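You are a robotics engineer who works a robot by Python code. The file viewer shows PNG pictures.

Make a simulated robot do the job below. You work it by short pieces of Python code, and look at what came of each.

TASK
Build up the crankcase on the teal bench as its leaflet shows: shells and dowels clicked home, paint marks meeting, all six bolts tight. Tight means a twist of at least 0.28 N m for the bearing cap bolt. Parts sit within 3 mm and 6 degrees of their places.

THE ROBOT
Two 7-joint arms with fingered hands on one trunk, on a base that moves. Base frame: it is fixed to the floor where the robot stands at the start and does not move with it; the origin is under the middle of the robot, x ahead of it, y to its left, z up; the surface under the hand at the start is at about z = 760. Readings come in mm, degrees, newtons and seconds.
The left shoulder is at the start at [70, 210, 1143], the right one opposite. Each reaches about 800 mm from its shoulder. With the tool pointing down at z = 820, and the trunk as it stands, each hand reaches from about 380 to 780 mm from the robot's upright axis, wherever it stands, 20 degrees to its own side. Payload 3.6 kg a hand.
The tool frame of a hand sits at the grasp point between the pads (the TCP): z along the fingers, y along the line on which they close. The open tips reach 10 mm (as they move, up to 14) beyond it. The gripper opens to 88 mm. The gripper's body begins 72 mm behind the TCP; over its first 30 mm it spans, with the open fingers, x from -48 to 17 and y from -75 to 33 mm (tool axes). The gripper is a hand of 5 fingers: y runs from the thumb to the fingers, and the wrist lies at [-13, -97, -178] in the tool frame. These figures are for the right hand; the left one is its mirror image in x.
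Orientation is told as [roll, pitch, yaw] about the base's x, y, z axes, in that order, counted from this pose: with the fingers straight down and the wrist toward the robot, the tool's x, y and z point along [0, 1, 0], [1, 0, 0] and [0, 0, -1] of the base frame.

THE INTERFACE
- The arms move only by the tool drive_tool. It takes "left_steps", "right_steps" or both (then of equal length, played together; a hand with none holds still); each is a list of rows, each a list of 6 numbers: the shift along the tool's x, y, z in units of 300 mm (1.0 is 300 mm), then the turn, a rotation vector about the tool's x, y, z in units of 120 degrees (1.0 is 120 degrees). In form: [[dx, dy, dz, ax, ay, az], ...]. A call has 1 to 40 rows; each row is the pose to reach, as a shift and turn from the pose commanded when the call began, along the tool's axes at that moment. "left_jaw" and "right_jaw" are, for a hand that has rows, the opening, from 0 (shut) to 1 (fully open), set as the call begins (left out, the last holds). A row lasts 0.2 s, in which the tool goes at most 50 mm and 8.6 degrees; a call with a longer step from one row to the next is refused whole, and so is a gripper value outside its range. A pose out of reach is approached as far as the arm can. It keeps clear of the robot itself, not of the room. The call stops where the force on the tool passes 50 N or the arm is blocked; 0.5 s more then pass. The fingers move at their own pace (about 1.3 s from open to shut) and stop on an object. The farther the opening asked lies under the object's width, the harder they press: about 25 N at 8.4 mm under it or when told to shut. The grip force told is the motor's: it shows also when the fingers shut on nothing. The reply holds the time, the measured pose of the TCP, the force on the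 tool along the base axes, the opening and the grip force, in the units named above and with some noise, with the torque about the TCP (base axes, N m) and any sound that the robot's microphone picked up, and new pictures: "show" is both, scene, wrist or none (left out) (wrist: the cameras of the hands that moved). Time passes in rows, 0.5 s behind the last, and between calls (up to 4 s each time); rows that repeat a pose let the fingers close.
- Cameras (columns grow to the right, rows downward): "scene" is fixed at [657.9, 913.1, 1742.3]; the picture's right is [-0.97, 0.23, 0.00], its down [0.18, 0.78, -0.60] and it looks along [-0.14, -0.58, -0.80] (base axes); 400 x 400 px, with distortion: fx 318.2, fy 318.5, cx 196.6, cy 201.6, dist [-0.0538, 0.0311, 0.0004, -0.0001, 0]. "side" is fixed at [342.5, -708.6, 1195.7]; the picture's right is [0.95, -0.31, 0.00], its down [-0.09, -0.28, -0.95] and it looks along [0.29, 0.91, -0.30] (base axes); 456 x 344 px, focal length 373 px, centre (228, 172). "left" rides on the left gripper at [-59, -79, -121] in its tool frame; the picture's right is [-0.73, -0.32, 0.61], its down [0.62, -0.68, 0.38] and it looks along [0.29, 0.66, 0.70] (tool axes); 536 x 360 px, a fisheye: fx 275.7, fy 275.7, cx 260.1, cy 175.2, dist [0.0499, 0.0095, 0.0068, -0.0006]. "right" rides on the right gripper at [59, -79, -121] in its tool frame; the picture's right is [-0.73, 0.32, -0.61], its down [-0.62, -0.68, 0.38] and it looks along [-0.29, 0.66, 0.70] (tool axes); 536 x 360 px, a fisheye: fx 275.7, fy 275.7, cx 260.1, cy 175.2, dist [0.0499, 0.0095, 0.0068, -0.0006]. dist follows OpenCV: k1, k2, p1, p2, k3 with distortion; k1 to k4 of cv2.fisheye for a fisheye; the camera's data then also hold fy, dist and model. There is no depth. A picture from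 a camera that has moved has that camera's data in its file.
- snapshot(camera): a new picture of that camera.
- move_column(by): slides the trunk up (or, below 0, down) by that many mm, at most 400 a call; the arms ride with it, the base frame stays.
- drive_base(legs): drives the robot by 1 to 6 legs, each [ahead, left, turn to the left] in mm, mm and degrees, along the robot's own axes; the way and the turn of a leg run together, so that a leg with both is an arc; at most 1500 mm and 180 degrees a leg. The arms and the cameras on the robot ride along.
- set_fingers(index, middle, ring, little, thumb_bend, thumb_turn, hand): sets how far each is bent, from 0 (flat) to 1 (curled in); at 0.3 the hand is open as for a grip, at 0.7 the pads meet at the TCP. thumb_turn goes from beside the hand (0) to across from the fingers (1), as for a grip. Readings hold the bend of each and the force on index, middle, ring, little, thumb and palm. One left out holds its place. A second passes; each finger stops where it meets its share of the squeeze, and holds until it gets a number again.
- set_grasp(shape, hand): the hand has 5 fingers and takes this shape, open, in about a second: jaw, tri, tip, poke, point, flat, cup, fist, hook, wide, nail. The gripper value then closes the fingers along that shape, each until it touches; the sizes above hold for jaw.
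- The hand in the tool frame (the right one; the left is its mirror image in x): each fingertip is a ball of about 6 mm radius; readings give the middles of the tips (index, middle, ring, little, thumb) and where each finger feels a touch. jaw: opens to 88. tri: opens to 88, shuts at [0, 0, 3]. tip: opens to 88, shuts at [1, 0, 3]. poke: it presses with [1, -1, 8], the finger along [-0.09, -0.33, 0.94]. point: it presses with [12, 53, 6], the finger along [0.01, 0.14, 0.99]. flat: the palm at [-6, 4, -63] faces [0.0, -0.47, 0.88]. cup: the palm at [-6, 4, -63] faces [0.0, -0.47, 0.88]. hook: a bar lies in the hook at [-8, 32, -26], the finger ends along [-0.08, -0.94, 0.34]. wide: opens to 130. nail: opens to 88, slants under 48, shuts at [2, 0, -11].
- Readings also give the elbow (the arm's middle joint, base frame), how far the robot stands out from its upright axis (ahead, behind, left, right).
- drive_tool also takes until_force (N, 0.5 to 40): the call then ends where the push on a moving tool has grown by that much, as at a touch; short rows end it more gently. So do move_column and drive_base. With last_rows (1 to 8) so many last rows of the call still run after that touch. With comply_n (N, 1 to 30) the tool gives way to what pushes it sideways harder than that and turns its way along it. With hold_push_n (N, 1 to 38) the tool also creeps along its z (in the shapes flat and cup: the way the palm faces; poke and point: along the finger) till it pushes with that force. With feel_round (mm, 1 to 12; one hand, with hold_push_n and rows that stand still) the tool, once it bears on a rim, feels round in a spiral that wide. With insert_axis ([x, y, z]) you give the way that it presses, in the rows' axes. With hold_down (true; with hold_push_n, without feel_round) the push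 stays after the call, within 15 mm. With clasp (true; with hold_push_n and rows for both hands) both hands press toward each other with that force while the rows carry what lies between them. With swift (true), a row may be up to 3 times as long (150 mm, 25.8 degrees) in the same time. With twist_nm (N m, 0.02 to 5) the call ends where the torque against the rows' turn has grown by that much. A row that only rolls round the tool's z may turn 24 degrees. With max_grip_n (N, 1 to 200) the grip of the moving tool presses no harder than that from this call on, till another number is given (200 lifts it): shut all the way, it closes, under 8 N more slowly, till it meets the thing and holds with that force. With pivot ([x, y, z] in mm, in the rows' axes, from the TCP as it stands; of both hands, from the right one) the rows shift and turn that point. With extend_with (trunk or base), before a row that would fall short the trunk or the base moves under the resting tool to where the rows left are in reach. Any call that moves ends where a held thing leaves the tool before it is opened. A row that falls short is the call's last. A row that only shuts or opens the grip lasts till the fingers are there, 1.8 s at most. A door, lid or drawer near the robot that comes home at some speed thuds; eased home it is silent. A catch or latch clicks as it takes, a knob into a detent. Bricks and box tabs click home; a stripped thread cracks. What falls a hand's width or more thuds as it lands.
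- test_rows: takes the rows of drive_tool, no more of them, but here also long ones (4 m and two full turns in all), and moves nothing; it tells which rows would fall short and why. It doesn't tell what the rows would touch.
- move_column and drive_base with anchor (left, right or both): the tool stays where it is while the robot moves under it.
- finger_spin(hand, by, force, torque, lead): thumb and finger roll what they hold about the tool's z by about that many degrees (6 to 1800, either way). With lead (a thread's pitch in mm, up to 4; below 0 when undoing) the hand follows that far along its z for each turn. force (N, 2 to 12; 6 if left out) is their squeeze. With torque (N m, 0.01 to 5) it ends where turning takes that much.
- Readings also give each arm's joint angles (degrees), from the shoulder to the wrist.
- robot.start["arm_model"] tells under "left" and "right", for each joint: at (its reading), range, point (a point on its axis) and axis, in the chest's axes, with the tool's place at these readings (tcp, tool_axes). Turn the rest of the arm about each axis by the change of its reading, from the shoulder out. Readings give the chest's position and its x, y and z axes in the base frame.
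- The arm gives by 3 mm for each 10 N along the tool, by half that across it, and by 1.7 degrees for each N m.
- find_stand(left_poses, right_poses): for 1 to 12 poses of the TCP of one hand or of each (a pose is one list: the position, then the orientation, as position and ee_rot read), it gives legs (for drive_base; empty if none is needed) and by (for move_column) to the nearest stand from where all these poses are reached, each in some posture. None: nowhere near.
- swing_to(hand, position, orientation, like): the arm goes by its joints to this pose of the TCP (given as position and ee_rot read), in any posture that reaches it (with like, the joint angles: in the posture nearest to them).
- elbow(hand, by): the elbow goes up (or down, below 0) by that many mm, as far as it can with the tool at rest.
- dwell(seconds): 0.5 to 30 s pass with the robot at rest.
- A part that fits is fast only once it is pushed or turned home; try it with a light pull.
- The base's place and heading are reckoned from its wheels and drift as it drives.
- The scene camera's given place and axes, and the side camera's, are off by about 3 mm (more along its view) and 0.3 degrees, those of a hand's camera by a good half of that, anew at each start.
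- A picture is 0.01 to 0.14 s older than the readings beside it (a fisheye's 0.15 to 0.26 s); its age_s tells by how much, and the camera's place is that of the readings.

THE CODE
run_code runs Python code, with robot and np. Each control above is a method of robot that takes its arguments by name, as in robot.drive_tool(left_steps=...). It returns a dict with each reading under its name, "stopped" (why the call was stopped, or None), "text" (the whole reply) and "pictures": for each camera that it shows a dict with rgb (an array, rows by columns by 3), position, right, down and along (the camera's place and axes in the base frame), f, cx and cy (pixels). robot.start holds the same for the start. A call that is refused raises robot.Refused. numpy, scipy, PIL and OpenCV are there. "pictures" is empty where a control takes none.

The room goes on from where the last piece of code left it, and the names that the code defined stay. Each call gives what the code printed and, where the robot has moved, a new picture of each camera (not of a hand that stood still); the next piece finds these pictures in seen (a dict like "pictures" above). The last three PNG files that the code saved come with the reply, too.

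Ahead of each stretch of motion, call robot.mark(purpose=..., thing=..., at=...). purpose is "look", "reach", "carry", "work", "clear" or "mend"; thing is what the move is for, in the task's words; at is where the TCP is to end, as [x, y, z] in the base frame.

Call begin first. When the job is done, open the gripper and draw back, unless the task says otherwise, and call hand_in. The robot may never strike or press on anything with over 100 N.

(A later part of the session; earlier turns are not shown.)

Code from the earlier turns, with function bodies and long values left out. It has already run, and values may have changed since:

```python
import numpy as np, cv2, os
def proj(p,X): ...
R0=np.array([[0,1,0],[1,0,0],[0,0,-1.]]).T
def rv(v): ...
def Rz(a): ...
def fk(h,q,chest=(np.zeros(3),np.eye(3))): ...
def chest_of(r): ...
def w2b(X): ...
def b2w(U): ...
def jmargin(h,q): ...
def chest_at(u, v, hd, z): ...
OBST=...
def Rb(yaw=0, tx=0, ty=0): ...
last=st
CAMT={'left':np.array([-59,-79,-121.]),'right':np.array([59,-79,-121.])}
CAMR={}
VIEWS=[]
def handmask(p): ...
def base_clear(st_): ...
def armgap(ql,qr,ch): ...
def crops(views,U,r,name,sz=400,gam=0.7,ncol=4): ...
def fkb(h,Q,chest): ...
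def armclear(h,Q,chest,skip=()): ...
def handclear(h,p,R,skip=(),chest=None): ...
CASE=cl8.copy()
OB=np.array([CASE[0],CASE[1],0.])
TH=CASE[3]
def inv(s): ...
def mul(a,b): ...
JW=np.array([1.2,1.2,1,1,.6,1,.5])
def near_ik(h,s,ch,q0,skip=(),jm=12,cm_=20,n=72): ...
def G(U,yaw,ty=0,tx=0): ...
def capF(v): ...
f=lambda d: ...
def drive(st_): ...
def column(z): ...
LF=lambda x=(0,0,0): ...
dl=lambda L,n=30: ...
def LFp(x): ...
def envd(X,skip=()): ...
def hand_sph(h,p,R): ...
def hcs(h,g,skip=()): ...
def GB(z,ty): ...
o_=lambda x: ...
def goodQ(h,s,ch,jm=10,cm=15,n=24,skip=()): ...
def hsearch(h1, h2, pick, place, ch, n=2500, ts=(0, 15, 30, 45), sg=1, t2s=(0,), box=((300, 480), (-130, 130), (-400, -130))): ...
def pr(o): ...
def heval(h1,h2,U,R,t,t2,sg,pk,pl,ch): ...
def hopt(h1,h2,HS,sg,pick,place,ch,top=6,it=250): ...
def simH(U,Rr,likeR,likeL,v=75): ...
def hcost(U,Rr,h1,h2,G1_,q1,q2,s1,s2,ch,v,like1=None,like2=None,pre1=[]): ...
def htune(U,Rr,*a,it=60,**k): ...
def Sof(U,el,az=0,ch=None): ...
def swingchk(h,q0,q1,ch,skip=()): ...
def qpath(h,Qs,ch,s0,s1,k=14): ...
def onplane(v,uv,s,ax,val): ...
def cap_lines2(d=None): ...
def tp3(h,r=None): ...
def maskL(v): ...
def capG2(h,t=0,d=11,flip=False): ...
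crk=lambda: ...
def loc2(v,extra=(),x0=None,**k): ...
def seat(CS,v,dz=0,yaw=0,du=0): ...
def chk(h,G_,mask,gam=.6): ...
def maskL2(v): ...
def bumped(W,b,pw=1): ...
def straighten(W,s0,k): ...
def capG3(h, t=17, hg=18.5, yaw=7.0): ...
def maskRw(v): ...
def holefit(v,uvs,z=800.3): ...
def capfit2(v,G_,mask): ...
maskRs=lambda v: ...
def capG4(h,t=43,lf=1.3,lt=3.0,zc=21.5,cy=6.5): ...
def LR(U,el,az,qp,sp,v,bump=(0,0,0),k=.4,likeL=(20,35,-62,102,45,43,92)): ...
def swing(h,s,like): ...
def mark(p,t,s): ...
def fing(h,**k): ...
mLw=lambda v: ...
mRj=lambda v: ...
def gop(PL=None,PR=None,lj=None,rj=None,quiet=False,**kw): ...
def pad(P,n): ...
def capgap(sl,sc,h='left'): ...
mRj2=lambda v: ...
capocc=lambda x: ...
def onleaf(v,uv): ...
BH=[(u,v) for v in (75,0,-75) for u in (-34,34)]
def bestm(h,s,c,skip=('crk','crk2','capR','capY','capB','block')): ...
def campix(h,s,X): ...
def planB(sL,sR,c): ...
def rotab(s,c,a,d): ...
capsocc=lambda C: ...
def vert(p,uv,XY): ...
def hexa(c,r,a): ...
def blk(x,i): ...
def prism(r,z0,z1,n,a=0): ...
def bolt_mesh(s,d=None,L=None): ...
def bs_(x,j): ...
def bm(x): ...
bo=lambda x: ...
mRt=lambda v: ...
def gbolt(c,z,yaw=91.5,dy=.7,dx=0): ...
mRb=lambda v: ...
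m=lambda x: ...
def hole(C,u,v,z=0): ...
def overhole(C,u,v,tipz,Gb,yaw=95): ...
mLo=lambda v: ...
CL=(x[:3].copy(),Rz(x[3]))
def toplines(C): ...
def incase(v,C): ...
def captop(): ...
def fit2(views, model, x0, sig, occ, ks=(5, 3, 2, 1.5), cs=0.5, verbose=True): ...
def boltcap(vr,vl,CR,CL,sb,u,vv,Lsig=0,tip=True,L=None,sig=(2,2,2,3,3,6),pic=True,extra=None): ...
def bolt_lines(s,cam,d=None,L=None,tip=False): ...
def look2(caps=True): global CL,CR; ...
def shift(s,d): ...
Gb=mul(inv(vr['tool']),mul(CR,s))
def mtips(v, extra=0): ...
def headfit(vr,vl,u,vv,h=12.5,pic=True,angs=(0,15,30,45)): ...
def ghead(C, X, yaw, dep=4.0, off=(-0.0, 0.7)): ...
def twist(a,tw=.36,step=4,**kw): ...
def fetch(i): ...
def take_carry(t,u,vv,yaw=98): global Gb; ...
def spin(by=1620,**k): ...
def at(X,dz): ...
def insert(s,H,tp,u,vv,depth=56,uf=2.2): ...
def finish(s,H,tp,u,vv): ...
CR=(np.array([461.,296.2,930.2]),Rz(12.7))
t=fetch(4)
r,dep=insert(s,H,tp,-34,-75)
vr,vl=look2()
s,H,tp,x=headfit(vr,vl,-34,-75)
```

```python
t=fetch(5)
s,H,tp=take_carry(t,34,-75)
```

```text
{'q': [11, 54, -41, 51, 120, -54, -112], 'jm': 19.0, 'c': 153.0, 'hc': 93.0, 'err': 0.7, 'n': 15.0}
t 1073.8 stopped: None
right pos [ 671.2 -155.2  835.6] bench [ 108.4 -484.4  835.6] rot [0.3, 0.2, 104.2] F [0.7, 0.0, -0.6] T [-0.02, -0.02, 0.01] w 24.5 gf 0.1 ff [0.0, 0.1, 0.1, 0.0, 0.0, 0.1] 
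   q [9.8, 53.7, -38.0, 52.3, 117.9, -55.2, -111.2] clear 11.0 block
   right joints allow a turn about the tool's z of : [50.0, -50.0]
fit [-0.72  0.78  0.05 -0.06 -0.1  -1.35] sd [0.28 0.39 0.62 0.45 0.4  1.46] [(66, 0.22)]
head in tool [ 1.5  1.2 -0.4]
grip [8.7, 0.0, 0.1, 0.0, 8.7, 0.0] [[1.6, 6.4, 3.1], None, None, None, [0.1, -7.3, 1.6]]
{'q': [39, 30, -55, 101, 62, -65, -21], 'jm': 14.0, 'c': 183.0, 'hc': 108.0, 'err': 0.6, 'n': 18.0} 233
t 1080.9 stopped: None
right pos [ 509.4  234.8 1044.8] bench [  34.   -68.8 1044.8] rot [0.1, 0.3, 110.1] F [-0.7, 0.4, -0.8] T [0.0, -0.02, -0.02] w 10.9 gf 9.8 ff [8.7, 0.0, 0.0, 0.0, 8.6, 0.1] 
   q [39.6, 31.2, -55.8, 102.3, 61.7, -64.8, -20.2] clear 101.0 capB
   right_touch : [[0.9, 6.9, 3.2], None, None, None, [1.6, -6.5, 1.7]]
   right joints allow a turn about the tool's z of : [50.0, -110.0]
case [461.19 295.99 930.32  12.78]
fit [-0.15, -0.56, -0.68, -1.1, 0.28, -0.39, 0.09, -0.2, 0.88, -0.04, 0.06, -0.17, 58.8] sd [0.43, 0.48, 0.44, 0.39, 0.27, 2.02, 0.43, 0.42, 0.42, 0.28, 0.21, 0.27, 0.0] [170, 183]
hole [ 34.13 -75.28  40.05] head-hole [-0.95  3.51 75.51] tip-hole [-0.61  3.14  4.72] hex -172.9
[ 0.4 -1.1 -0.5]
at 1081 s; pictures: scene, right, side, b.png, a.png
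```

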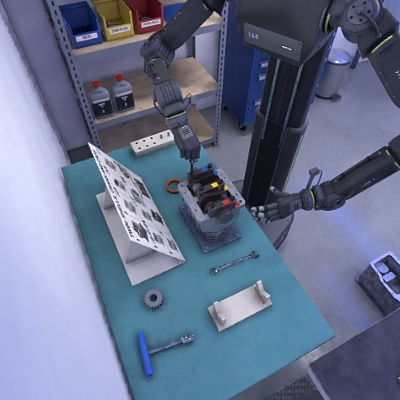

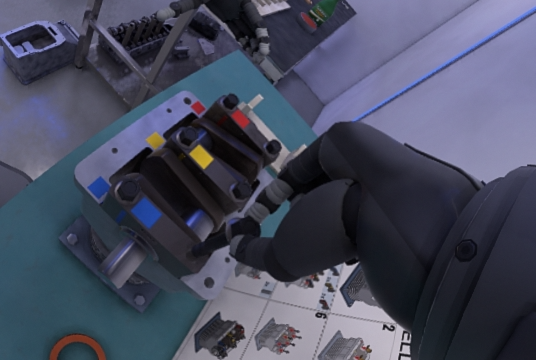

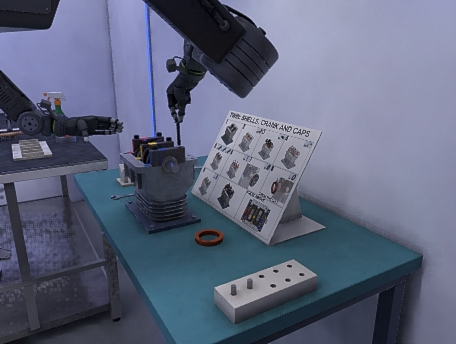

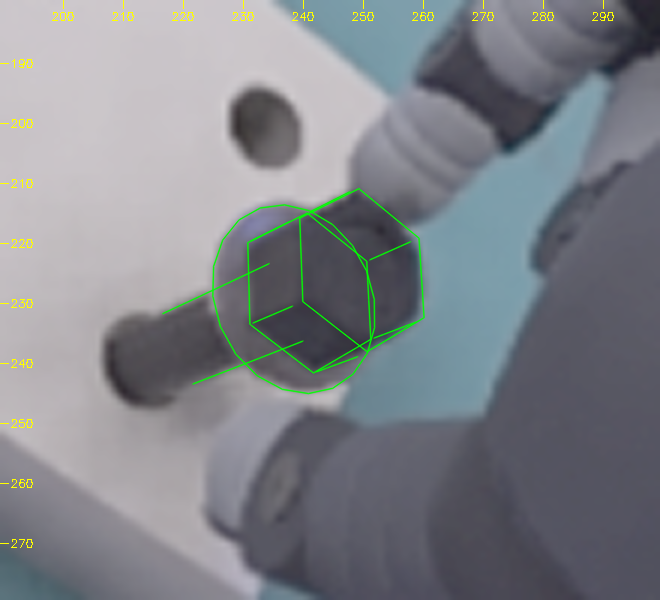

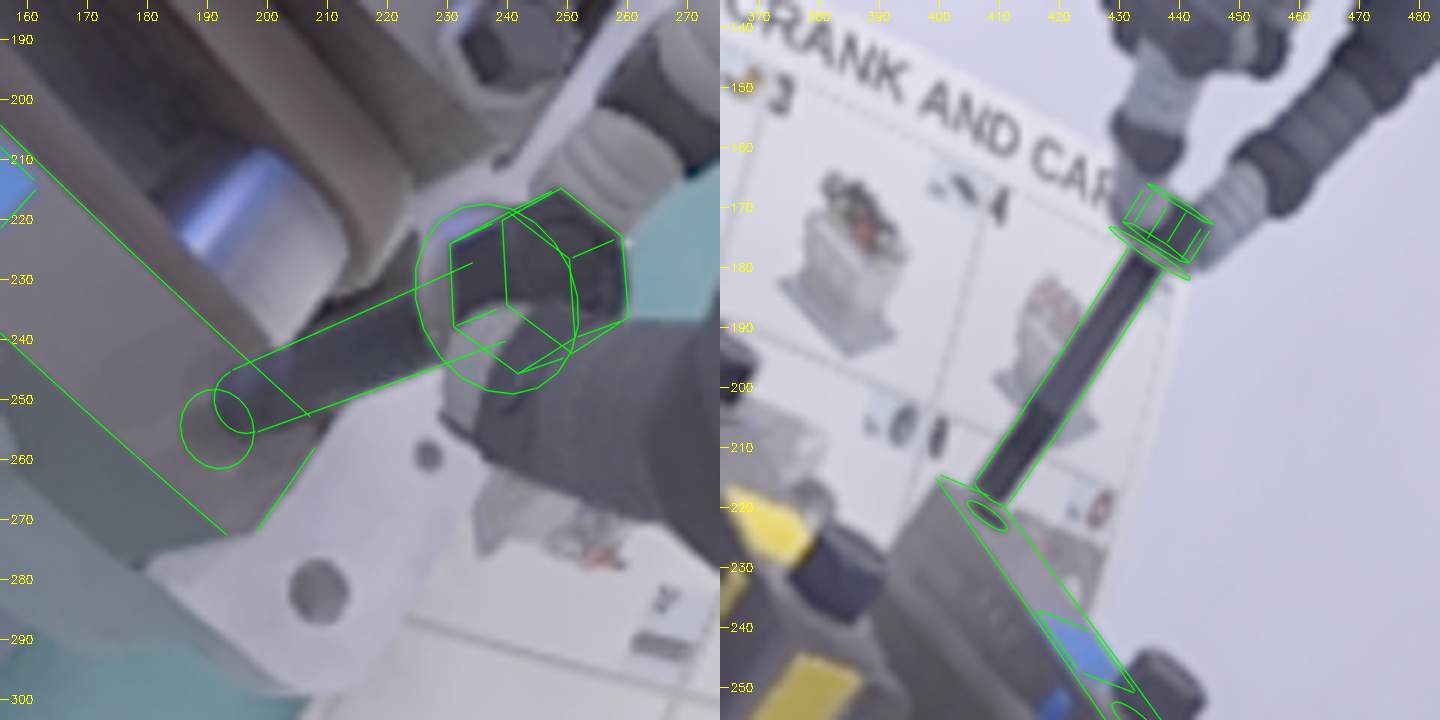

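```python
r,dep=insert(s,H,tp,34,-75)
if dep>50:
    spin(1230)
    vr,vl=look2();s,H,tp,x=headfit(vr,vl,34,-75);print('head in tool',mul(inv(vr['tool']),mul(CR,s))[0].round(1),s[0])
else:
    vr,vl=look2();s,H,tp,x=boltcap(vr,vl,CR,CL,mul(vr['tool'],Gb),34,-75,tip=dep<3,L=None if dep<3 else 58.8-dep)
```

```text
t 1085.5 stopped: stopped in row 17 (right hand): the force on the tool changed by as much as was asked; the commanded pose now lies on the row's line, as far along as the tool got
right pos [510.3 232.3 987.1] bench [ 34.3 -71.4 987.1] rot [-0.2, 0.0, 110.1] F [-0.9, -1.0, -0.4] T [-0.02, -0.02, -0.03] w 11.0 gf 9.7 ff [8.6, 0.1, 0.0, 0.0, 9.6, 0.1] 
   q [35.3, 29.9, -57.5, 95.2, 60.3, -57.7, -26.6] clear 44.0 capB
   right_touch : [[1.0, 6.8, 2.9], None, None, None, [0.9, -5.6, 3.0]]
   right joints allow a turn about the tool's z of : [70.0, -110.0]
   stopped in row 17 (right hand) : the force on the tool changed by as much as was asked; the commanded pose now lies on the row's line, as far along as the tool got
depth 53.6
spin 55 s None {'fingers rolled': 1230.0, 'strokes': 28} moved [ 0.5  1.5 -5. ] [-0.2, 0.0, 110.1] [0.0, 0.0, 0.0, 0.0, 0.1, 0.1]
case [460.27 297.14 929.92  12.72]
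fit [0.18, 0.07, -0.32, -0.03, -0.01, -1.9, 0.19, 0.03, 0.82, -0.03, 0.03, 0.09, 58.8] sd [0.42, 0.45, 0.46, 0.3, 0.29, 2.44, 0.41, 0.43, 0.4, 0.28, 0.24, 0.33, 0.0] [128, 122]
hole [ 34.21 -74.9   40.01] head-hole [-0.28  0.03 11.82] tip-hole [-2.700e-01 -1.000e-02 -5.898e+01] hex 1.9
head in tool [ 1.6 -0.9  0.4] [ 33.93592058 -74.87320655  51.82104022]
at 1141 s; pictures: scene, right, side, a.png
```

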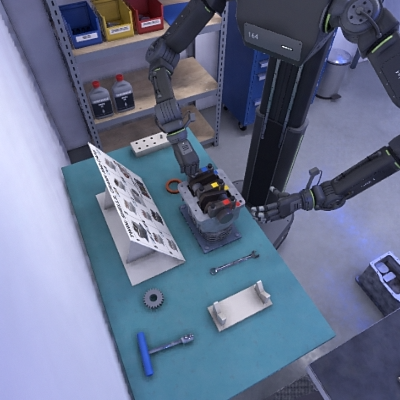

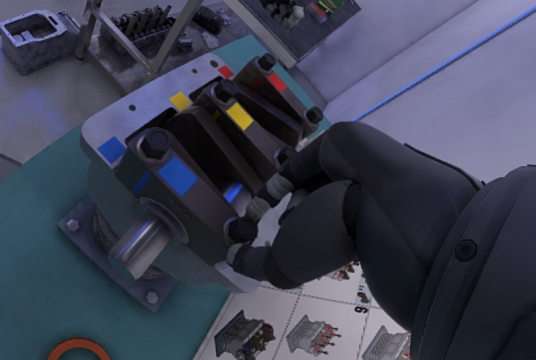

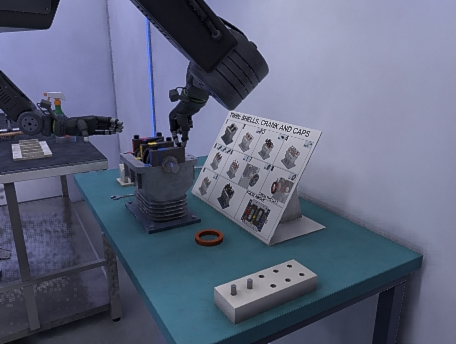

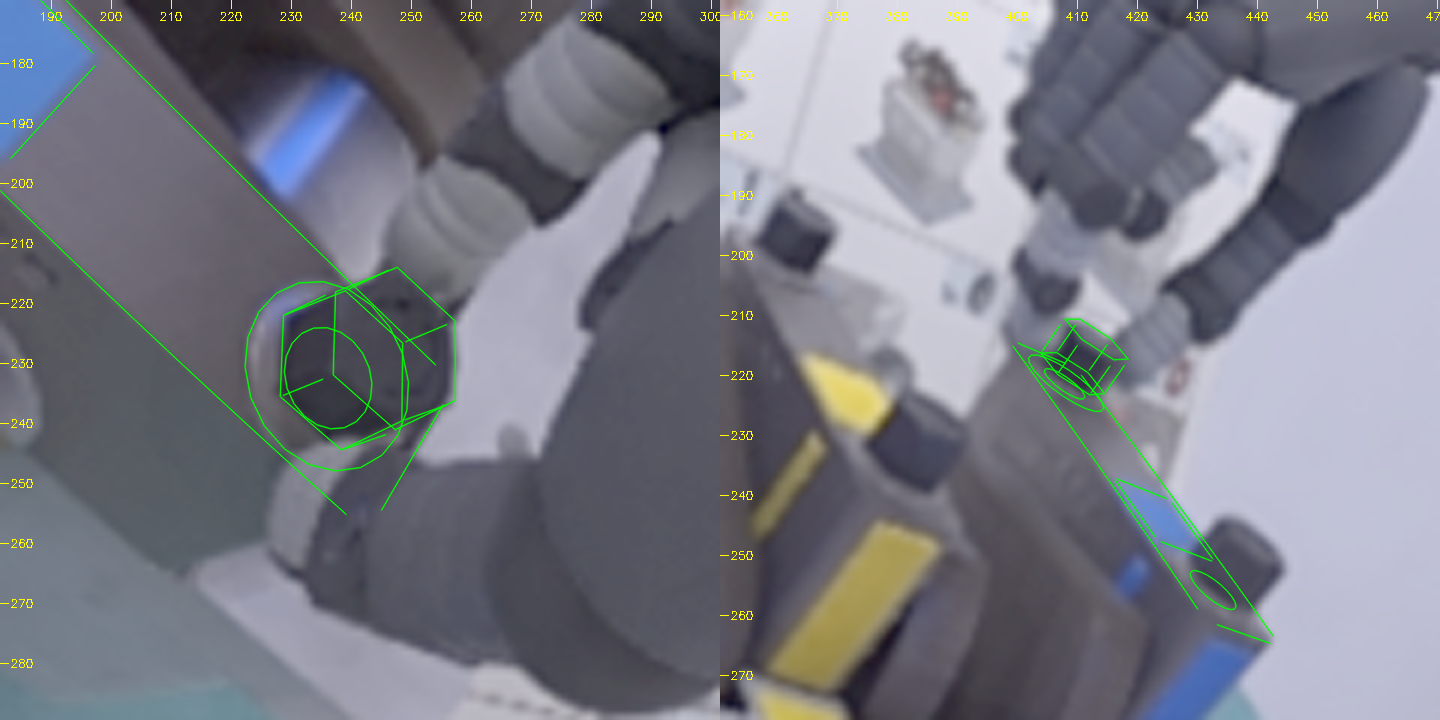

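```python
spin(90)
vr,vl=look2();s,H,tp,x=headfit(vr,vl,34,-75);print('head in tool',mul(inv(vr['tool']),mul(CR,s))[0].round(1),s[0])
```

```text
spin 7 s it turns too hard, or the strokes slip, at about 0.09 N m {'right_mean force': [0.24, -0.22, 0.04], 'fingers rolled': 65.0, 'strokes': 2} moved [-0.2 -1.  -1.4] [-0.2, 0.0, 110.1] [0.0, 0.0, 0.0, 0.0, 0.0, 0.0]
case [460.85 296.74 928.9   12.66]
fit [0.47, 0.15, -0.66, -0.02, 0.01, 0.11, 0.27, 0.03, 0.79, -0.0, 0.03, 0.17, 58.8] sd [0.4, 0.42, 0.43, 0.29, 0.3, 1.99, 0.42, 0.43, 0.4, 0.27, 0.24, 0.32, 0.0] [128, 139]
hole [ 34.29 -74.87  39.97] head-hole [ 0.13 -0.18 11.46] tip-hole [  0.14  -0.2  -59.34] hex 39.2
head in tool [ 0.7 -1.1  0.7] [ 34.42129979 -75.04872793  51.42971009]
at 1149 s; pictures: scene, side, a.png
```

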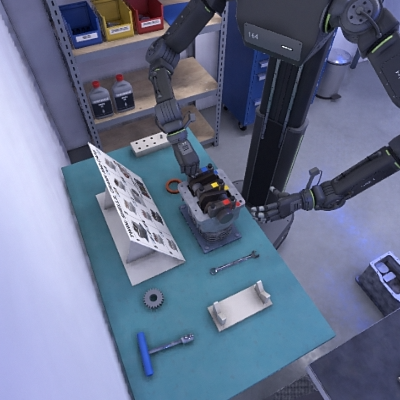

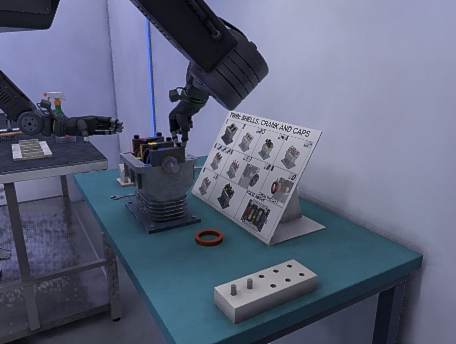

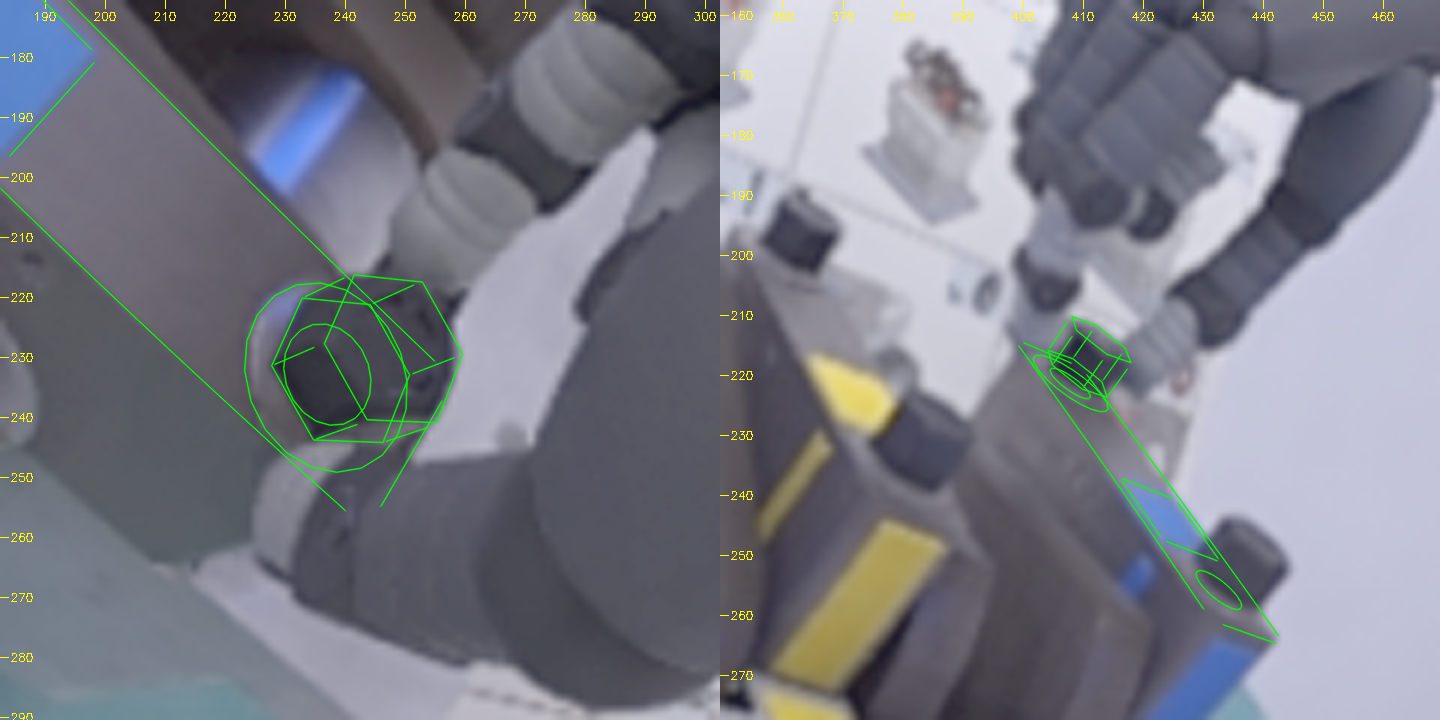

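```python
HEXA={(-34,0):23.4,(34,0):34.8,(-34,75):35.,(34,75):37.,(-34,-75):41.3,(34,-75):39.2}
def near_views(U,n=8,hand=True):
    X=b2w(U);cand=[]
    for i,p in enumerate(VIEWS):
        if p.get('cam') not in ('left','right'): continue
        d=X-p['position']
        if d@p['along']<50: continue
        uv=proj(p,X[None])[0]
        if 15<uv[0]<520 and 10<uv[1]<350 and not handmask(p)[int(uv[1]),int(uv[0])]: cand.append((round(np.linalg.norm(d)),i))
    return sorted(cand)
a=near_views([80,182,765]);b=near_views([-82,190,765]);print(a[:14],b[:14])
crops([VIEWS[i] for _,i in a[:16:2]],[70,182,765],32,'a.png',sz=440)
crops([VIEWS[i] for _,i in b[:8]],[-75,190,765],35,'b.png',sz=440)
```

```text
[(145, 163), (145, 164), (160, 101), (171, 162), (177, 100), (179, 99), (202, 97), (229, 69), (231, 70), (274, 48), (288, 40), (290, 39), (291, 161), (295, 50)] [(234, 51), (235, 49), (260, 45), (289, 31), (290, 33), (315, 29), (326, 130), (326, 131), (332, 60), (335, 58), (337, 129), (337, 133), (338, 132), (340, 183)]
at 1149 s; pictures: a.png, b.png
```

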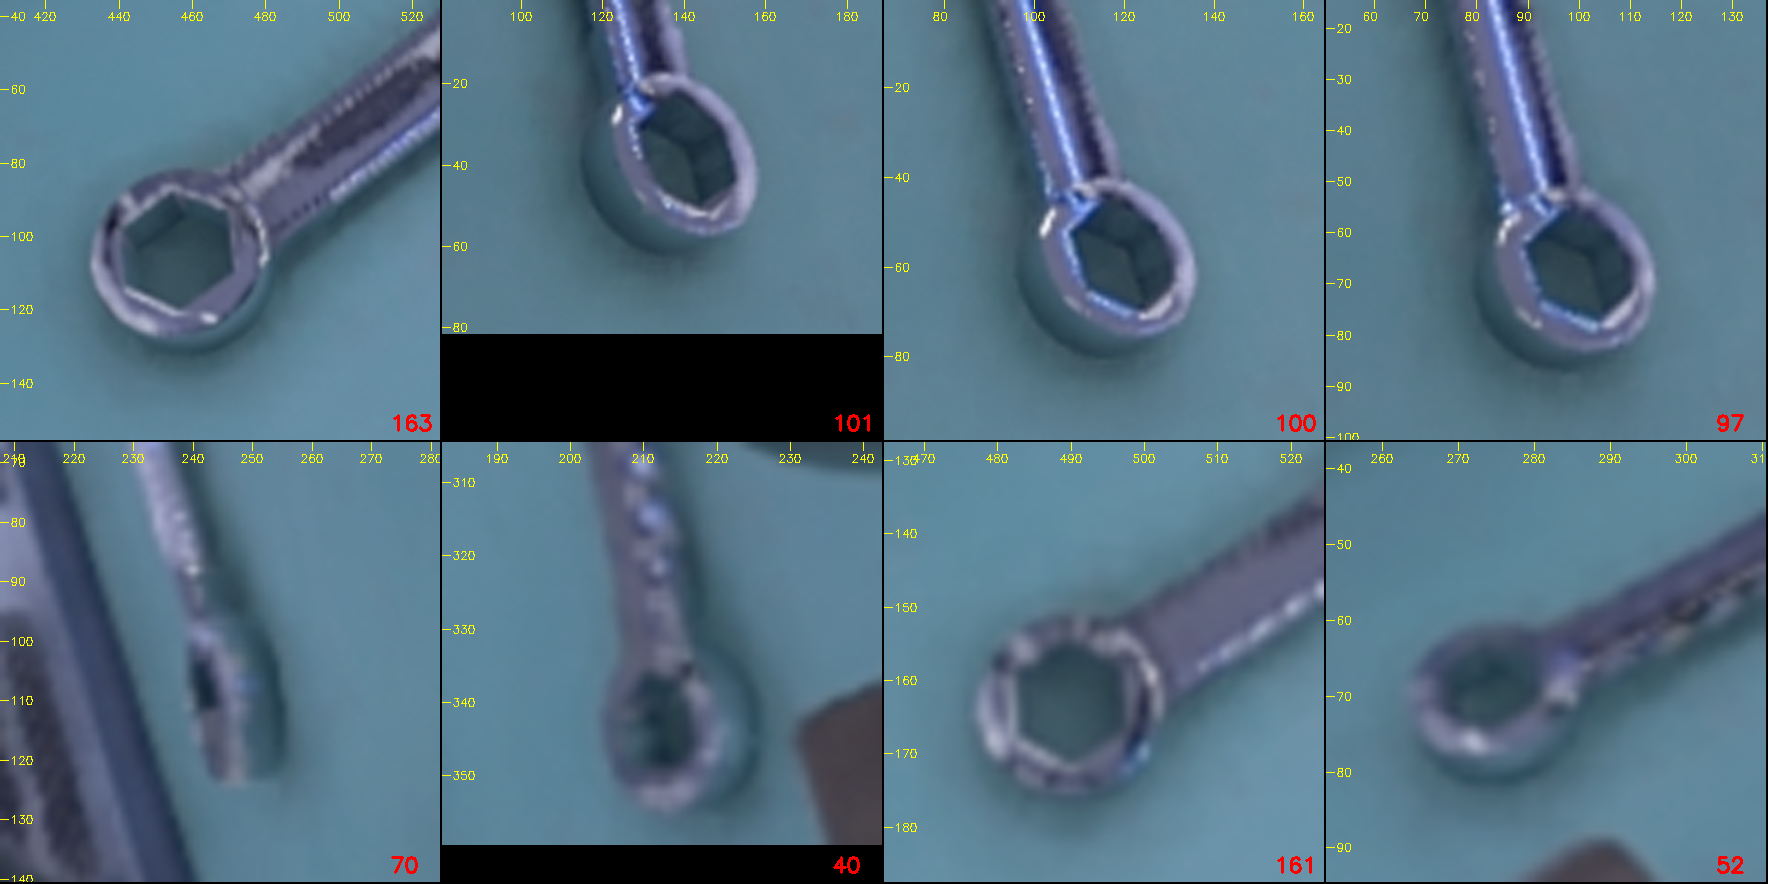

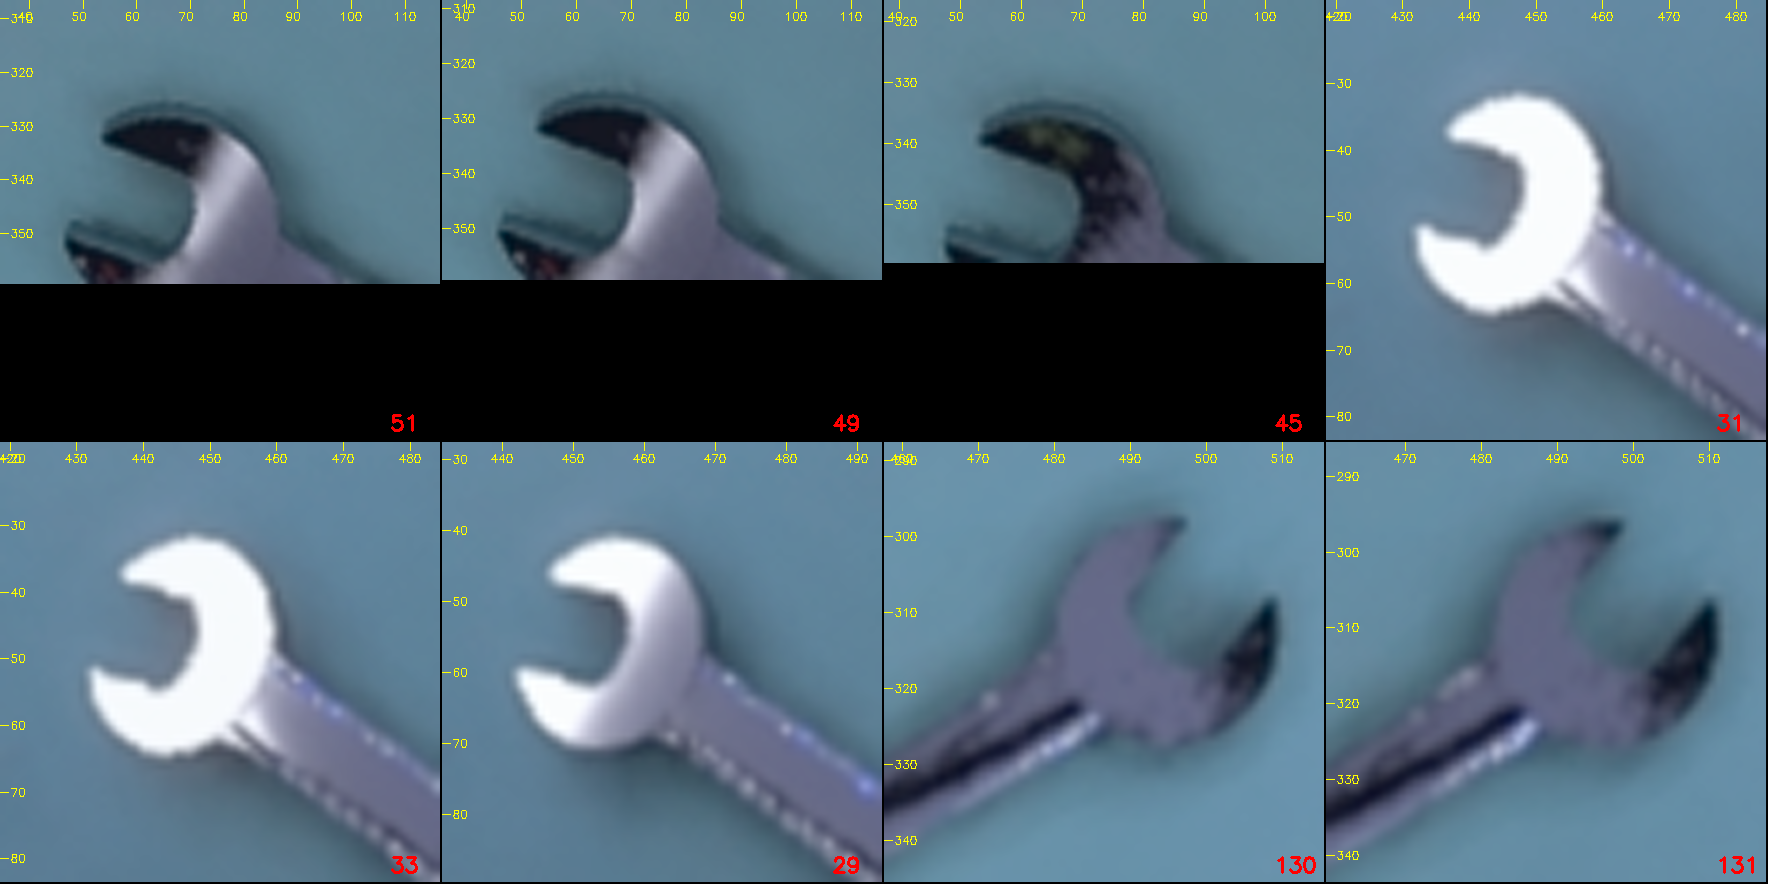

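```python
OBST['heads']=([-44,-85,960],[44,85,983])
SK=('crk','crk2','capR','capY','capB','block','heads')
def workpose(u,v,hd,pitch=12,L=80):
    d=np.array([np.cos(np.radians(hd)),np.sin(np.radians(hd)),0]);R=Rb(hd-90)@rv([0,pitch,0])
    return (b2w(np.array([u,v,977.])+L*np.cos(np.radians(pitch))*d+[0,0,L*np.sin(np.radians(pitch))+3]),R)
print((Rz(-TH)@workpose(0,0,82)[1]).round(2))
ch=chest_of(last)
for (u,v,hd,z) in [(-398,-238,25,1400),(-398,-238,25,1330),(-398,-238,25,1270),(-380,-120,15,1330),(-380,-60,5,1330),(-380,-60,5,1400)]:
    c=chest_at(u,v,hd,z)
    pk=[bestm('left',G([0,186,zz],-93),c,SK)[0] for zz in (766,850)]
    pl=[bestm('left',workpose(a,b,h_),c,SK)[0] for a,b in ((-34,-75),(34,75),(-34,75)) for h_ in (82,42)]
    pl2=[bestm('left',workpose(a,b,h_),c,SK)[0] for a,b in ((-34,-75),(34,75),(-34,75)) for h_ in (22,-18)]
    print(u,v,hd,z,pk,pl,pl2)
```

```text
[[ 0.14  0.99  0.03]
 [ 0.97 -0.14  0.21]
 [ 0.21  0.   -0.98]]
Traceback (most recent call last):
  File "code368", line 10, in <module>
    pk=[bestm('left',G([0,186,zz],-93),c,SK)[0] for zz in (766,850)]
        ~~~~~^^^^^^^^^^^^^^^^^^^^^^^^^^^^^^^
  File "code316", line 4, in bestm
    Q,m=goodQ(h,s,c,jm=2,skip=skip)
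        ~~~~~^^^^^^^^^^^^^^^^^^^^^^
  File "code210", line 4, in goodQ
    Q=ik_all(h,*s,ch,n)
  File "code10", line 8, in ik_all
    z=Z[h];pc=chest[1].T@(np.array(p,float)-chest[0]);Rc=chest[1].T@R
      ~^^^
TypeError: list indices must be integers or slices, not str
at 1149 s; pictures: none, as the robot has not moved
```

```python
Z={}
for h in ['left','right']:
    p,R,P,A=fk(h,np.zeros(7));Z[h]=dict(p=p,R=R,S=P[1],E=P[3],W=P[5],A=A,wt=R.T@(P[5]-p))
import types
def gnames(c):
    import dis
    o={i.argval for i in dis.get_instructions(c) if i.opname=='LOAD_GLOBAL'}
    for k in c.co_consts:
        if isinstance(k,types.CodeType): o|=gnames(k)
    return o
need={}
for n in ['go','gop','plan','rows','dense','upd','show','still','look','avg','fuse','attool','movecam','fk','fkb','ik_all','jmargin','near_ik','goodQ','ftrack','armclear','handclear','envd','hand_sph','arm_sph','clear','edgefit','findedges','samples','locate','loc2','co','ko','case_lines','cap_lines','fitcap','proj','ray','onz','Rb','rv','Rz','R2rpy','rpy2R','handmask','fixed','drive','leg_to','carry','pose6','jw','chain','xf','circ','seg','poly']:
    for g_ in gnames(globals()[n].__code__):
        if g_ in globals() and not callable(globals()[g_]) and not isinstance(globals()[g_],types.ModuleType): need.setdefault(g_,[]).append(n)
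print({k:type(globals()[k]).__name__ for k in need});print(R0,TH,OB,JW,CASE)
for (u,v,hd,z) in [(-398,-238,25,1400),(-398,-238,25,1330),(-398,-238,25,1270),(-380,-120,15,1330),(-380,-60,5,1330),(-380,-60,5,1400)]:
    c=chest_at(u,v,hd,z)
    pk=[bestm('left',G([0,186,zz],-93),c,SK)[0] for zz in (766,850)]
    pl=[bestm('left',workpose(a,b,h_),c,SK)[0] for a,b in ((-34,-75),(34,75),(-34,75)) for h_ in (82,42)]
    pl2=[bestm('left',workpose(a,b,h_),c,SK)[0] for a,b in ((-34,-75),(34,75),(-34,75)) for h_ in (22,-18)]
    print(u,v,hd,z,pk,pl,pl2)
```

```text
{'last': 'dict', 'CMD': 'dict', 'robot': 'Robot', 'LOG': 'list', 'st': 'dict', 'CAMR': 'dict', 'PAIRS': 'dict', 'CAMT': 'dict', 'FKB': 'dict', 'MOUNT': 'dict', 'MD': 'dict', 'Z': 'dict', 'JW': 'ndarray', 'OBST': 'dict', 'LO': 'ndarray', 'CASE': 'ndarray', 'CD': 'ndarray', 'CP': 'ndarray', 'CMESH': 'ndarray', 'R0': 'ndarray', 'TH': 'float64', 'FIX': 'dict'}
[[ 0.  1.  0.]
 [ 1.  0.  0.]
 [ 0.  0. -1.]] 12.389149636711924 [461.42929795 294.6980865    0.        ] [1.2 1.2 1.  1.  0.6 1.  0.5] [461.42929795 294.6980865  929.27266145  12.38914964]
-398 -238 25 1400 [0, 0] [22, 41, 39, 46, 37, 49] [43, 33, 38, 0, 39, 22]
-398 -238 25 1330 [0, 0] [19, 36, 36, 41, 30, 43] [43, 33, 37, 8, 36, 22]
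-398 -238 25 1270 [0, 7] [16, 31, 35, 37, 25, 38] [41, 31, 34, 8, 35, 19]
-380 -120 15 1330 [28, 31] [8, 25, 21, 40, 11, 25] [33, 35, 39, 27, 34, 33]
-380 -60 5 1330 [37, 35] [4, 21, 12, 30, 4, 16] [28, 40, 39, 35, 23, 37]
-380 -60 5 1400 [24, 37] [3, 25, 15, 38, 9, 25] [37, 42, 47, 38, 32, 37]
at 1149 s; pictures: none, as the robot has not moved
```

```python
import time
def Rside(sg,roll):  # tool z along sg*v; roll 0: y along +u, 90: y down
    z=np.array([0,sg,0.]);y=np.array([np.cos(np.radians(roll)),0,-np.sin(np.radians(roll))]);return Rz(TH)@np.c_[np.cross(y,z),y,z]
def bm2(h,poses,c,skip=SK):
    return min(bestm(h,s,c,skip)[0] for s in poses)
t0=time.time();rows_=[]
for u in (-380,-300):
  for v in (-60,40,140,240):
    for hd in (-20,0,20):
        if base_clear((u,v,hd))<15: continue
        c4=chest_at(u,v,hd,1400);c3=chest_at(u,v,hd,1300)
        sp=max(bm2('left',[G([0,186,766],-93)],c) for c in (c4,c3))
        wk=bm2('left',[workpose(-34,-75,22),workpose(34,75,-18),workpose(-34,-75,-18)],c4)
        gp=max((bm2('right',[G([288,186,771],y)],c,SK+('gear',)),y,round(c[0][2])) for y in (0,30) for c in (c3,chest_at(u,v,hd,1230)))
        gl=max((bm2('right',[(b2w([0,vv,930.5]),Rside(1,ro)) for vv in (-97,-150)],c),ro,round(c[0][2])) for ro in (0,45) for c in (c4,c3))
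        lp=max((bm2('left',[G([53,-208,766],y)],c3),y) for y in (-40,-70))
        ll=max((bm2('left',[(b2w([0,vv,930.5]),Rside(-1,ro)) for vv in (92,140)],c),ro,round(c[0][2])) for ro in (0,45) for c in (c4,c3))
        print((u,v,hd),'span',sp,wk,'gear',gp,gl,'seal',lp,ll)
print(time.time()-t0)
```

```text
(-380, -60, -20) span 53 19 gear (0, 30, 1300) (48, 0, 1300) seal (0, -40) (36, 45, 1400)
(-380, -60, 0) span 40 33 gear (0, 30, 1300) (48, 45, 1400) seal (0, -40) (36, 45, 1300)
(-380, -60, 20) span 32 22 gear (0, 30, 1300) (48, 45, 1400) seal (0, -40) (35, 45, 1300)
(-380, 40, -20) span 55 27 gear (0, 30, 1300) (37, 45, 1300) seal (0, -40) (48, 45, 1400)
(-380, 40, 0) span 45 32 gear (0, 30, 1300) (37, 45, 1400) seal (0, -40) (47, 45, 1400)
(-380, 40, 20) span 38 5 gear (0, 30, 1300) (38, 45, 1400) seal (0, -40) (47, 0, 1300)
(-380, 140, -20) span 57 29 gear (0, 30, 1300) (25, 45, 1300) seal (0, -40) (47, 45, 1400)
(-380, 140, 0) span 46 12 gear (0, 30, 1300) (25, 45, 1300) seal (0, -40) (54, 45, 1400)
(-380, 140, 20) span 30 0 gear (34, 0, 1230) (21, 45, 1400) seal (0, -40) (43, 45, 1300)
(-380, 240, -20) span 52 19 gear (0, 30, 1300) (11, 45, 1300) seal (0, -40) (49, 45, 1400)
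(-300, -60, -20) span 57 8 gear (0, 30, 1300) (48, 45, 1400) seal (0, -40) (34, 45, 1400)
(-300, -60, 0) span 48 19 gear (0, 30, 1300) (46, 45, 1400) seal (0, -40) (37, 45, 1400)
(-300, -60, 20) span 37 30 gear (0, 30, 1300) (41, 45, 1400) seal (0, -40) (37, 0, 1300)
(-300, 40, -20) span 61 17 gear (0, 30, 1300) (39, 0, 1300) seal (0, -40) (42, 45, 1400)
(-300, 40, 0) span 55 26 gear (0, 30, 1300) (39, 45, 1400) seal (0, -40) (46, 45, 1400)
(-300, 40, 20) span 40 14 gear (24, 0, 1300) (35, 45, 1400) seal (0, -40) (47, 45, 1400)
(-300, 140, -20) span 62 18 gear (0, 30, 1300) (27, 45, 1300) seal (0, -40) (41, 45, 1400)
(-300, 140, 0) span 49 16 gear (22, 0, 1230) (29, 45, 1400) seal (0, -40) (46, 45, 1400)
(-300, 240, -20) span 53 20 gear (5, 0, 1230) (13, 45, 1300) seal (0, -40) (44, 45, 1400)
2.0649430751800537
at 1149 s; pictures: none, as the robot has not moved
```

```python
out=[]
for u in (-280,-310,-340):
  for v in (10,50,90,130):
    for hd in (5,12,20,28):
        if base_clear((u,v,hd))<15: continue
        C_=lambda z:chest_at(u,v,hd,z)
        sp=bm2('left',[G([0,186,766],-93),G([0,186,900],-93)],C_(1400))
        wk=bm2('left',[workpose(a,b,h_) for a,b in ((-34,-75),(34,75),(-34,75)) for h_ in (24,-18)],C_(1400))
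        gp=max((bm2('right',[G([288,186,771],y)],C_(z),SK+('gear',)),y,z) for y in (0,15,30) for z in (1300,1260,1220))
        gl=max((bm2('right',[(b2w([0,vv,930.5]),Rside(1,ro)) for vv in (-97,-150)],C_(z)),ro,z) for ro in (20,45) for z in (1400,1300))
        out.append((min(sp,wk,gp[0],gl[0]),(u,v,hd),sp,wk,gp,gl,round(base_clear((u,v,hd)))))
for o in sorted(out,reverse=True)[:8]: print(o)
out=[]
for u in (-280,-330,-380):
  for v in (-150,-200,-250):
    for hd in (-10,5,20):
        if base_clear((u,v,hd))<15: continue
        C_=lambda z:chest_at(u,v,hd,z)
        lp=max((bm2('left',[G([53,-208,766],y)],C_(z)),y,z) for y in (-20,-45,-70) for z in (1400,1330,1260))
        ll=max((bm2('left',[(b2w([0,vv,930.5]),Rside(-1,ro)) for vv in (92,140)],C_(z)),ro,z) for ro in (20,45) for z in (1400,1330))
        dp=max((bm2('right',[G([-20,-468,803],y),G([-71,70,945],y),G([71,-70,945],y)],C_(1400)),y) for y in (45,70,95))
        out.append((min(lp[0],ll[0],dp[0]),(u,v,hd),lp,ll,dp))
for o in sorted(out,reverse=True)[:8]: print(o)
```

```text
(21, (-280, 10, 20), 37, 21, (24, 0, 1260), (38, 45, 1400), 133)
(20, (-280, 50, 12), 40, 20, (22, 0, 1220), (40, 45, 1400), 112)
(20, (-310, 50, 12), 39, 20, (22, 0, 1220), (41, 45, 1400), 115)
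(19, (-280, 90, 5), 37, 19, (22, 0, 1220), (33, 45, 1400), 94)
(19, (-310, 90, 5), 42, 20, (19, 0, 1220), (34, 45, 1400), 94)
(18, (-310, 10, 20), 37, 18, (25, 0, 1220), (39, 45, 1400), 139)
(16, (-280, 10, 12), 40, 19, (16, 0, 1220), (44, 45, 1400), 152)
(16, (-340, 50, 12), 38, 18, (16, 0, 1220), (38, 45, 1400), 121)
(14, (-280, -200, 5), (14, -20, 1400), (21, 45, 1400), (14, 95))
(14, (-330, -200, 5), (15, -20, 1400), (20, 20, 1330), (14, 95))
(14, (-380, -200, 5), (16, -20, 1400), (19, 20, 1330), (14, 70))
(13, (-280, -150, -10), (13, -20, 1400), (27, 45, 1400), (14, 70))
(12, (-280, -250, 20), (18, -20, 1400), (12, 45, 1330), (18, 95))
(12, (-330, -150, -10), (13, -20, 1400), (27, 45, 1400), (12, 70))
(12, (-380, -150, 5), (12, -20, 1400), (27, 20, 1330), (24, 70))
(11, (-280, -200, 20), (11, -20, 1400), (21, 20, 1330), (27, 95))
at 1149 s; pictures: none, as the robot has not moved
```

```python
S1=(-295,35,16);c1=chest_at(*S1,1400);ch=chest_of(last)
qL=np.array(last['left_joint angles']);qR=np.array(last['right_joint angles'])
WL_=[]
for a,b in ((-34,-75),(34,-75),(-34,75),(34,75)):
    for h_ in (24,-18):
        s=workpose(a,b,h_);WL_.append(near_ik('left',s,c1,np.array([45,30,-80,100,50,-50,0.]),skip=SK))
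print(np.array(WL_).round());print(near_ik('left',G([0,186,766],-93),c1,np.array([45,30,-80,100,50,-50,0.]),skip=SK).round())
rng=np.random.default_rng(2);N_=150000
Qs=np.c_[rng.uniform(-30,80,N_),rng.uniform(5,100,N_),rng.uniform(-120,-10,N_),rng.uniform(50,128,N_),rng.uniform(-30,140,N_),rng.uniform(-66,-5,N_),rng.uniform(-110,110,N_)]
p,R,P=fkb('right',Qs,c1);cp=p+R@CAMT['right'];Rc=R@CAMR['right'];X=b2w([0,0,977.])
d=np.einsum('nij,ni->nj',Rc,X-cp);dist=np.linalg.norm(d,axis=1);th=np.arccos(d[:,2]/dist);ph=np.arctan2(d[:,1],d[:,0])
px=260+276*th*np.cos(ph);py=175+276*th*np.sin(ph);U=w2b(cp);dv=np.array([0,0,977.])-U
az=np.degrees(np.arctan2(dv[:,1],dv[:,0]));el=np.degrees(np.arcsin(dv[:,2]/dist))
ok=(dist>200)&(dist<340)&(px>70)&(px<200)&(py>70)&(py<260)&(az>35)&(az<110)&(el<-5)&(el>-30)
print(ok.sum());out=[]
for i in np.where(ok)[0]:
    if handclear('right',p[i],R[i],(),c1)[0]<55 or armclear('right',Qs[i:i+1],c1)[0]<40: continue
    g=min(armgap(q,Qs[i],c1) for q in WL_)
    if g<60: continue
    out.append((round(np.linalg.norm((Qs[i]-qR)*JW)),Qs[i].round().astype(int).tolist(),w2b(p[i]).round().tolist(),U[i].round().tolist(),round(dist[i]),round(az[i]),round(el[i]),round(px[i]),round(py[i]),round(g)))
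for o in sorted(out)[:12]: print(o)
```

```text
[[ 44.   7. -93. 105.  22. -61.  16.]
 [ 46.  -3. -88.  86.  62. -55. -45.]
 [ 48.   3. -89.  92.  31. -54.   7.]
 [ 50.  -9. -84.  68.  72. -55. -60.]
 [ 43.  34. -87. 119.  31. -52.   4.]
 [ 48.  22. -85. 103.  71. -55. -56.]
 [ 44.  28. -79. 106.  42. -51.  -9.]
 [ 52.  15. -82.  87.  81. -56. -67.]]
[ 28.  23. -79.  60.  92. -43. -95.]
17
(86, [1, 79, -59, 100, 128, -49, 14], [-40.0, -187.0, 967.0], [50.0, -232.0, 1085.0], 261, 102, -24, 84, 75, 86)
at 1149 s; pictures: none, as the robot has not moved
```

```python
HP=b2w([[u,v,978] for u,v in BH]);hmask=handmask(vr)
for U_,yw,tx in (((0,-250,990),75,0),((0,-250,990),60,0),((20,-240,1000),80,-15),((20,-240,1000),80,15),((40,-240,1000),70,15),((-10,-230,990),60,15)):
    s=G(U_,yw,0,tx);q=near_ik('right',s,c1,qR,skip=SK);uv,cpos=campix('right',s,HP)
    print(U_,yw,tx,q.round(),jmargin('right',q).round(),armclear('right',q[None],c1).round(),hcs('right',s)[0],min(round(armgap(a,q,c1)) for a in WL_),w2b(cpos).round(),uv.round().astype(int).tolist())
```

```text
(0, -250, 990) 75 0 [  0. 103. -71. 122.  18.  11.  22.] 22.0 [261.] (112.8, 'crk2', 12) 82 [ -77. -311. 1114.] [[260, -6], [297, 24], [252, 15], [296, 49], [240, 46], [293, 85]]
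(0, -250, 990) 60 0 [ 25. 103. -96. 125.  72.   8. -24.] 19.0 [256.] (115.1, 'crk2', 12) 83 [ -90. -289. 1114.] [[206, -38], [250, -13], [202, -12], [253, 16], [197, 27], [258, 57]]
(20, -240, 1000) 80 -15 [ 11.  99. -79. 111.  12.  33.  25.] 33.0 [253.] (122.9, 'crk2', 12) 77 [ -57. -336. 1099.] [[224, 44], [258, 73], [216, 60], [257, 92], [204, 82], [254, 121]]
(20, -240, 1000) 80 15 [ 27.  99. -81. 128.  73. -25. -33.] 16.0 [230.] (98.9, 'crk2', 12) 58 [ -46. -273. 1140.] [[297, -38], [338, -2], [279, -13], [327, 27], [254, 23], [312, 69]]
(40, -240, 1000) 70 15 [ 21.  98. -74. 127.  68. -24. -19.] 17.0 [236.] (103.5, 'crk2', 12) 55 [ -31. -261. 1140.] [[244, -70], [292, -40], [226, -42], [283, -8], [201, 0], [270, 38]]
(-10, -230, 990) 60 15 [ 38.  99. -99. 134.  32. -23.  20.] 10.0 [200.] (88.0, 'crk2', 12) 58 [ -83. -239. 1130.] [[242, -72], [294, -45], [235, -36], [295, -6], [226, 18], [297, 49]]
at 1149 s; pictures: none, as the robot has not moved
```

```python
c12=chest_at(*S1,1250)
for nm,s,c in (('pick0',G([288,186,771],0),c12),('pick15',G([288,186,771],15),c12),('place45',(b2w([0,-97,930.5]),Rside(1,45)),c1),('place20',(b2w([0,-97,930.5]),Rside(1,20)),c1),('place70',(b2w([0,-97,930.5]),Rside(1,70)),c1),('park',G((20,-240,1000),80,0,-15),c1)):
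    Q,m=goodQ('right',s,c,jm=8,skip=SK+('gear',));print(nm,hcs('right',s,('gear',))[:2])
    for q,mm in list(zip(Q,m))[::max(1,len(Q)//7)]: print('    ',q.round().astype(int),round(mm))
```

```text
pick0 [(25.4, 'leaf', 1), (38.7, 'bench', 11)]
     [  75   -7 -139   48   60  -44  107] 8
     [  70   -3 -125   48   49  -49  102] 20
     [  65    0 -112   48   39  -53   97] 23
     [ 59   1 -98  48  29 -57  90] 24
     [ 53   2 -84  48  19 -59  84] 22
     [ 47   0 -70  48   9 -61  77] 20
     [  75   -7 -139   48 -120   44  -73] 8
     [  70   -3 -125   48 -131   49  -78] 20
     [  65    0 -112   48 -141   53  -83] 23
     [  59    1  -98   48 -151   57  -90] 13
pick15 [(8.9, 'leaf', 1), (38.7, 'bench', 11)]
place45 [(-2.0, 'crk2', 12), (36.0, 'capB', 11)]
     [-40   8  19  97  97 -59  20] 22
     [  43   60 -137   97  -98  -56  -83] 10
     [  -5   66  -74   97 -127  -35  -71] 37
     [-42  41 -11  97 146 -29  -5] 18
     [-42  19  10  97 108 -47  17] 24
     [ -35   -2   29   97  -93   70 -159] 11
     [  22   66 -109   97   70   45  100] 36
     [-26  60 -45  97  30  28 125] 40
     [ -42   19   10   97  -72   47 -163] 9
     [154 120 135  97  30  28 125] 12
place20 [(-2.0, 'crk2', 11), (36.0, 'capB', 11)]
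     [-38   9  16  88 120 -58 -19] 23
     [  17   59 -107   88 -111  -64  -98] 17
     [ -20   56  -53   88 -142  -47  -83] 22
     [-40  19   6  88 135 -50 -27] 26
     [  17   59 -107   88   69   64   82] 17
     [-20  56 -53  88  38  47  97] 34
     [-38  39 -18  88  -5  41 126] 28
     [-40  19   6  88 -45  50 153] 19
     [160 124 127  88  38  47  97] 10
place70 [(-2.0, 'crk2', 11), (36.0, 'capB', 11)]
     [-37   9  21 102  80 -70  54] 11
     [  -3   70  -70  102 -151  -20  -26] 13
     [-41  42  -7 102 111 -35  50] 25
     [-40  20  12 102  89 -59  56] 22
     [  31   70 -112  102   58   28  133] 35
     [ -37   53  -20  102  -49   25 -142] 29
     [ -42   31    3  102  -82   47 -125] 24
park [(122.9, 'crk2', 12), (140.7, 'heads', 12)]
     [-57  46  30 111 111 -60 -94] 9
     [-49  36  33 111 102 -72 -90] 9
     [-57  46  30 111 -69  60  86] 9
     [-49  36  33 111 -78  72  90] 9
     [-39 106 -39 111  36  38   5] 27
     [ 11  99 -79 111  12  33  25] 33
     [  76  103 -134  111  -16   33   48] 13
at 1149 s; pictures: none, as the robot has not moved
```

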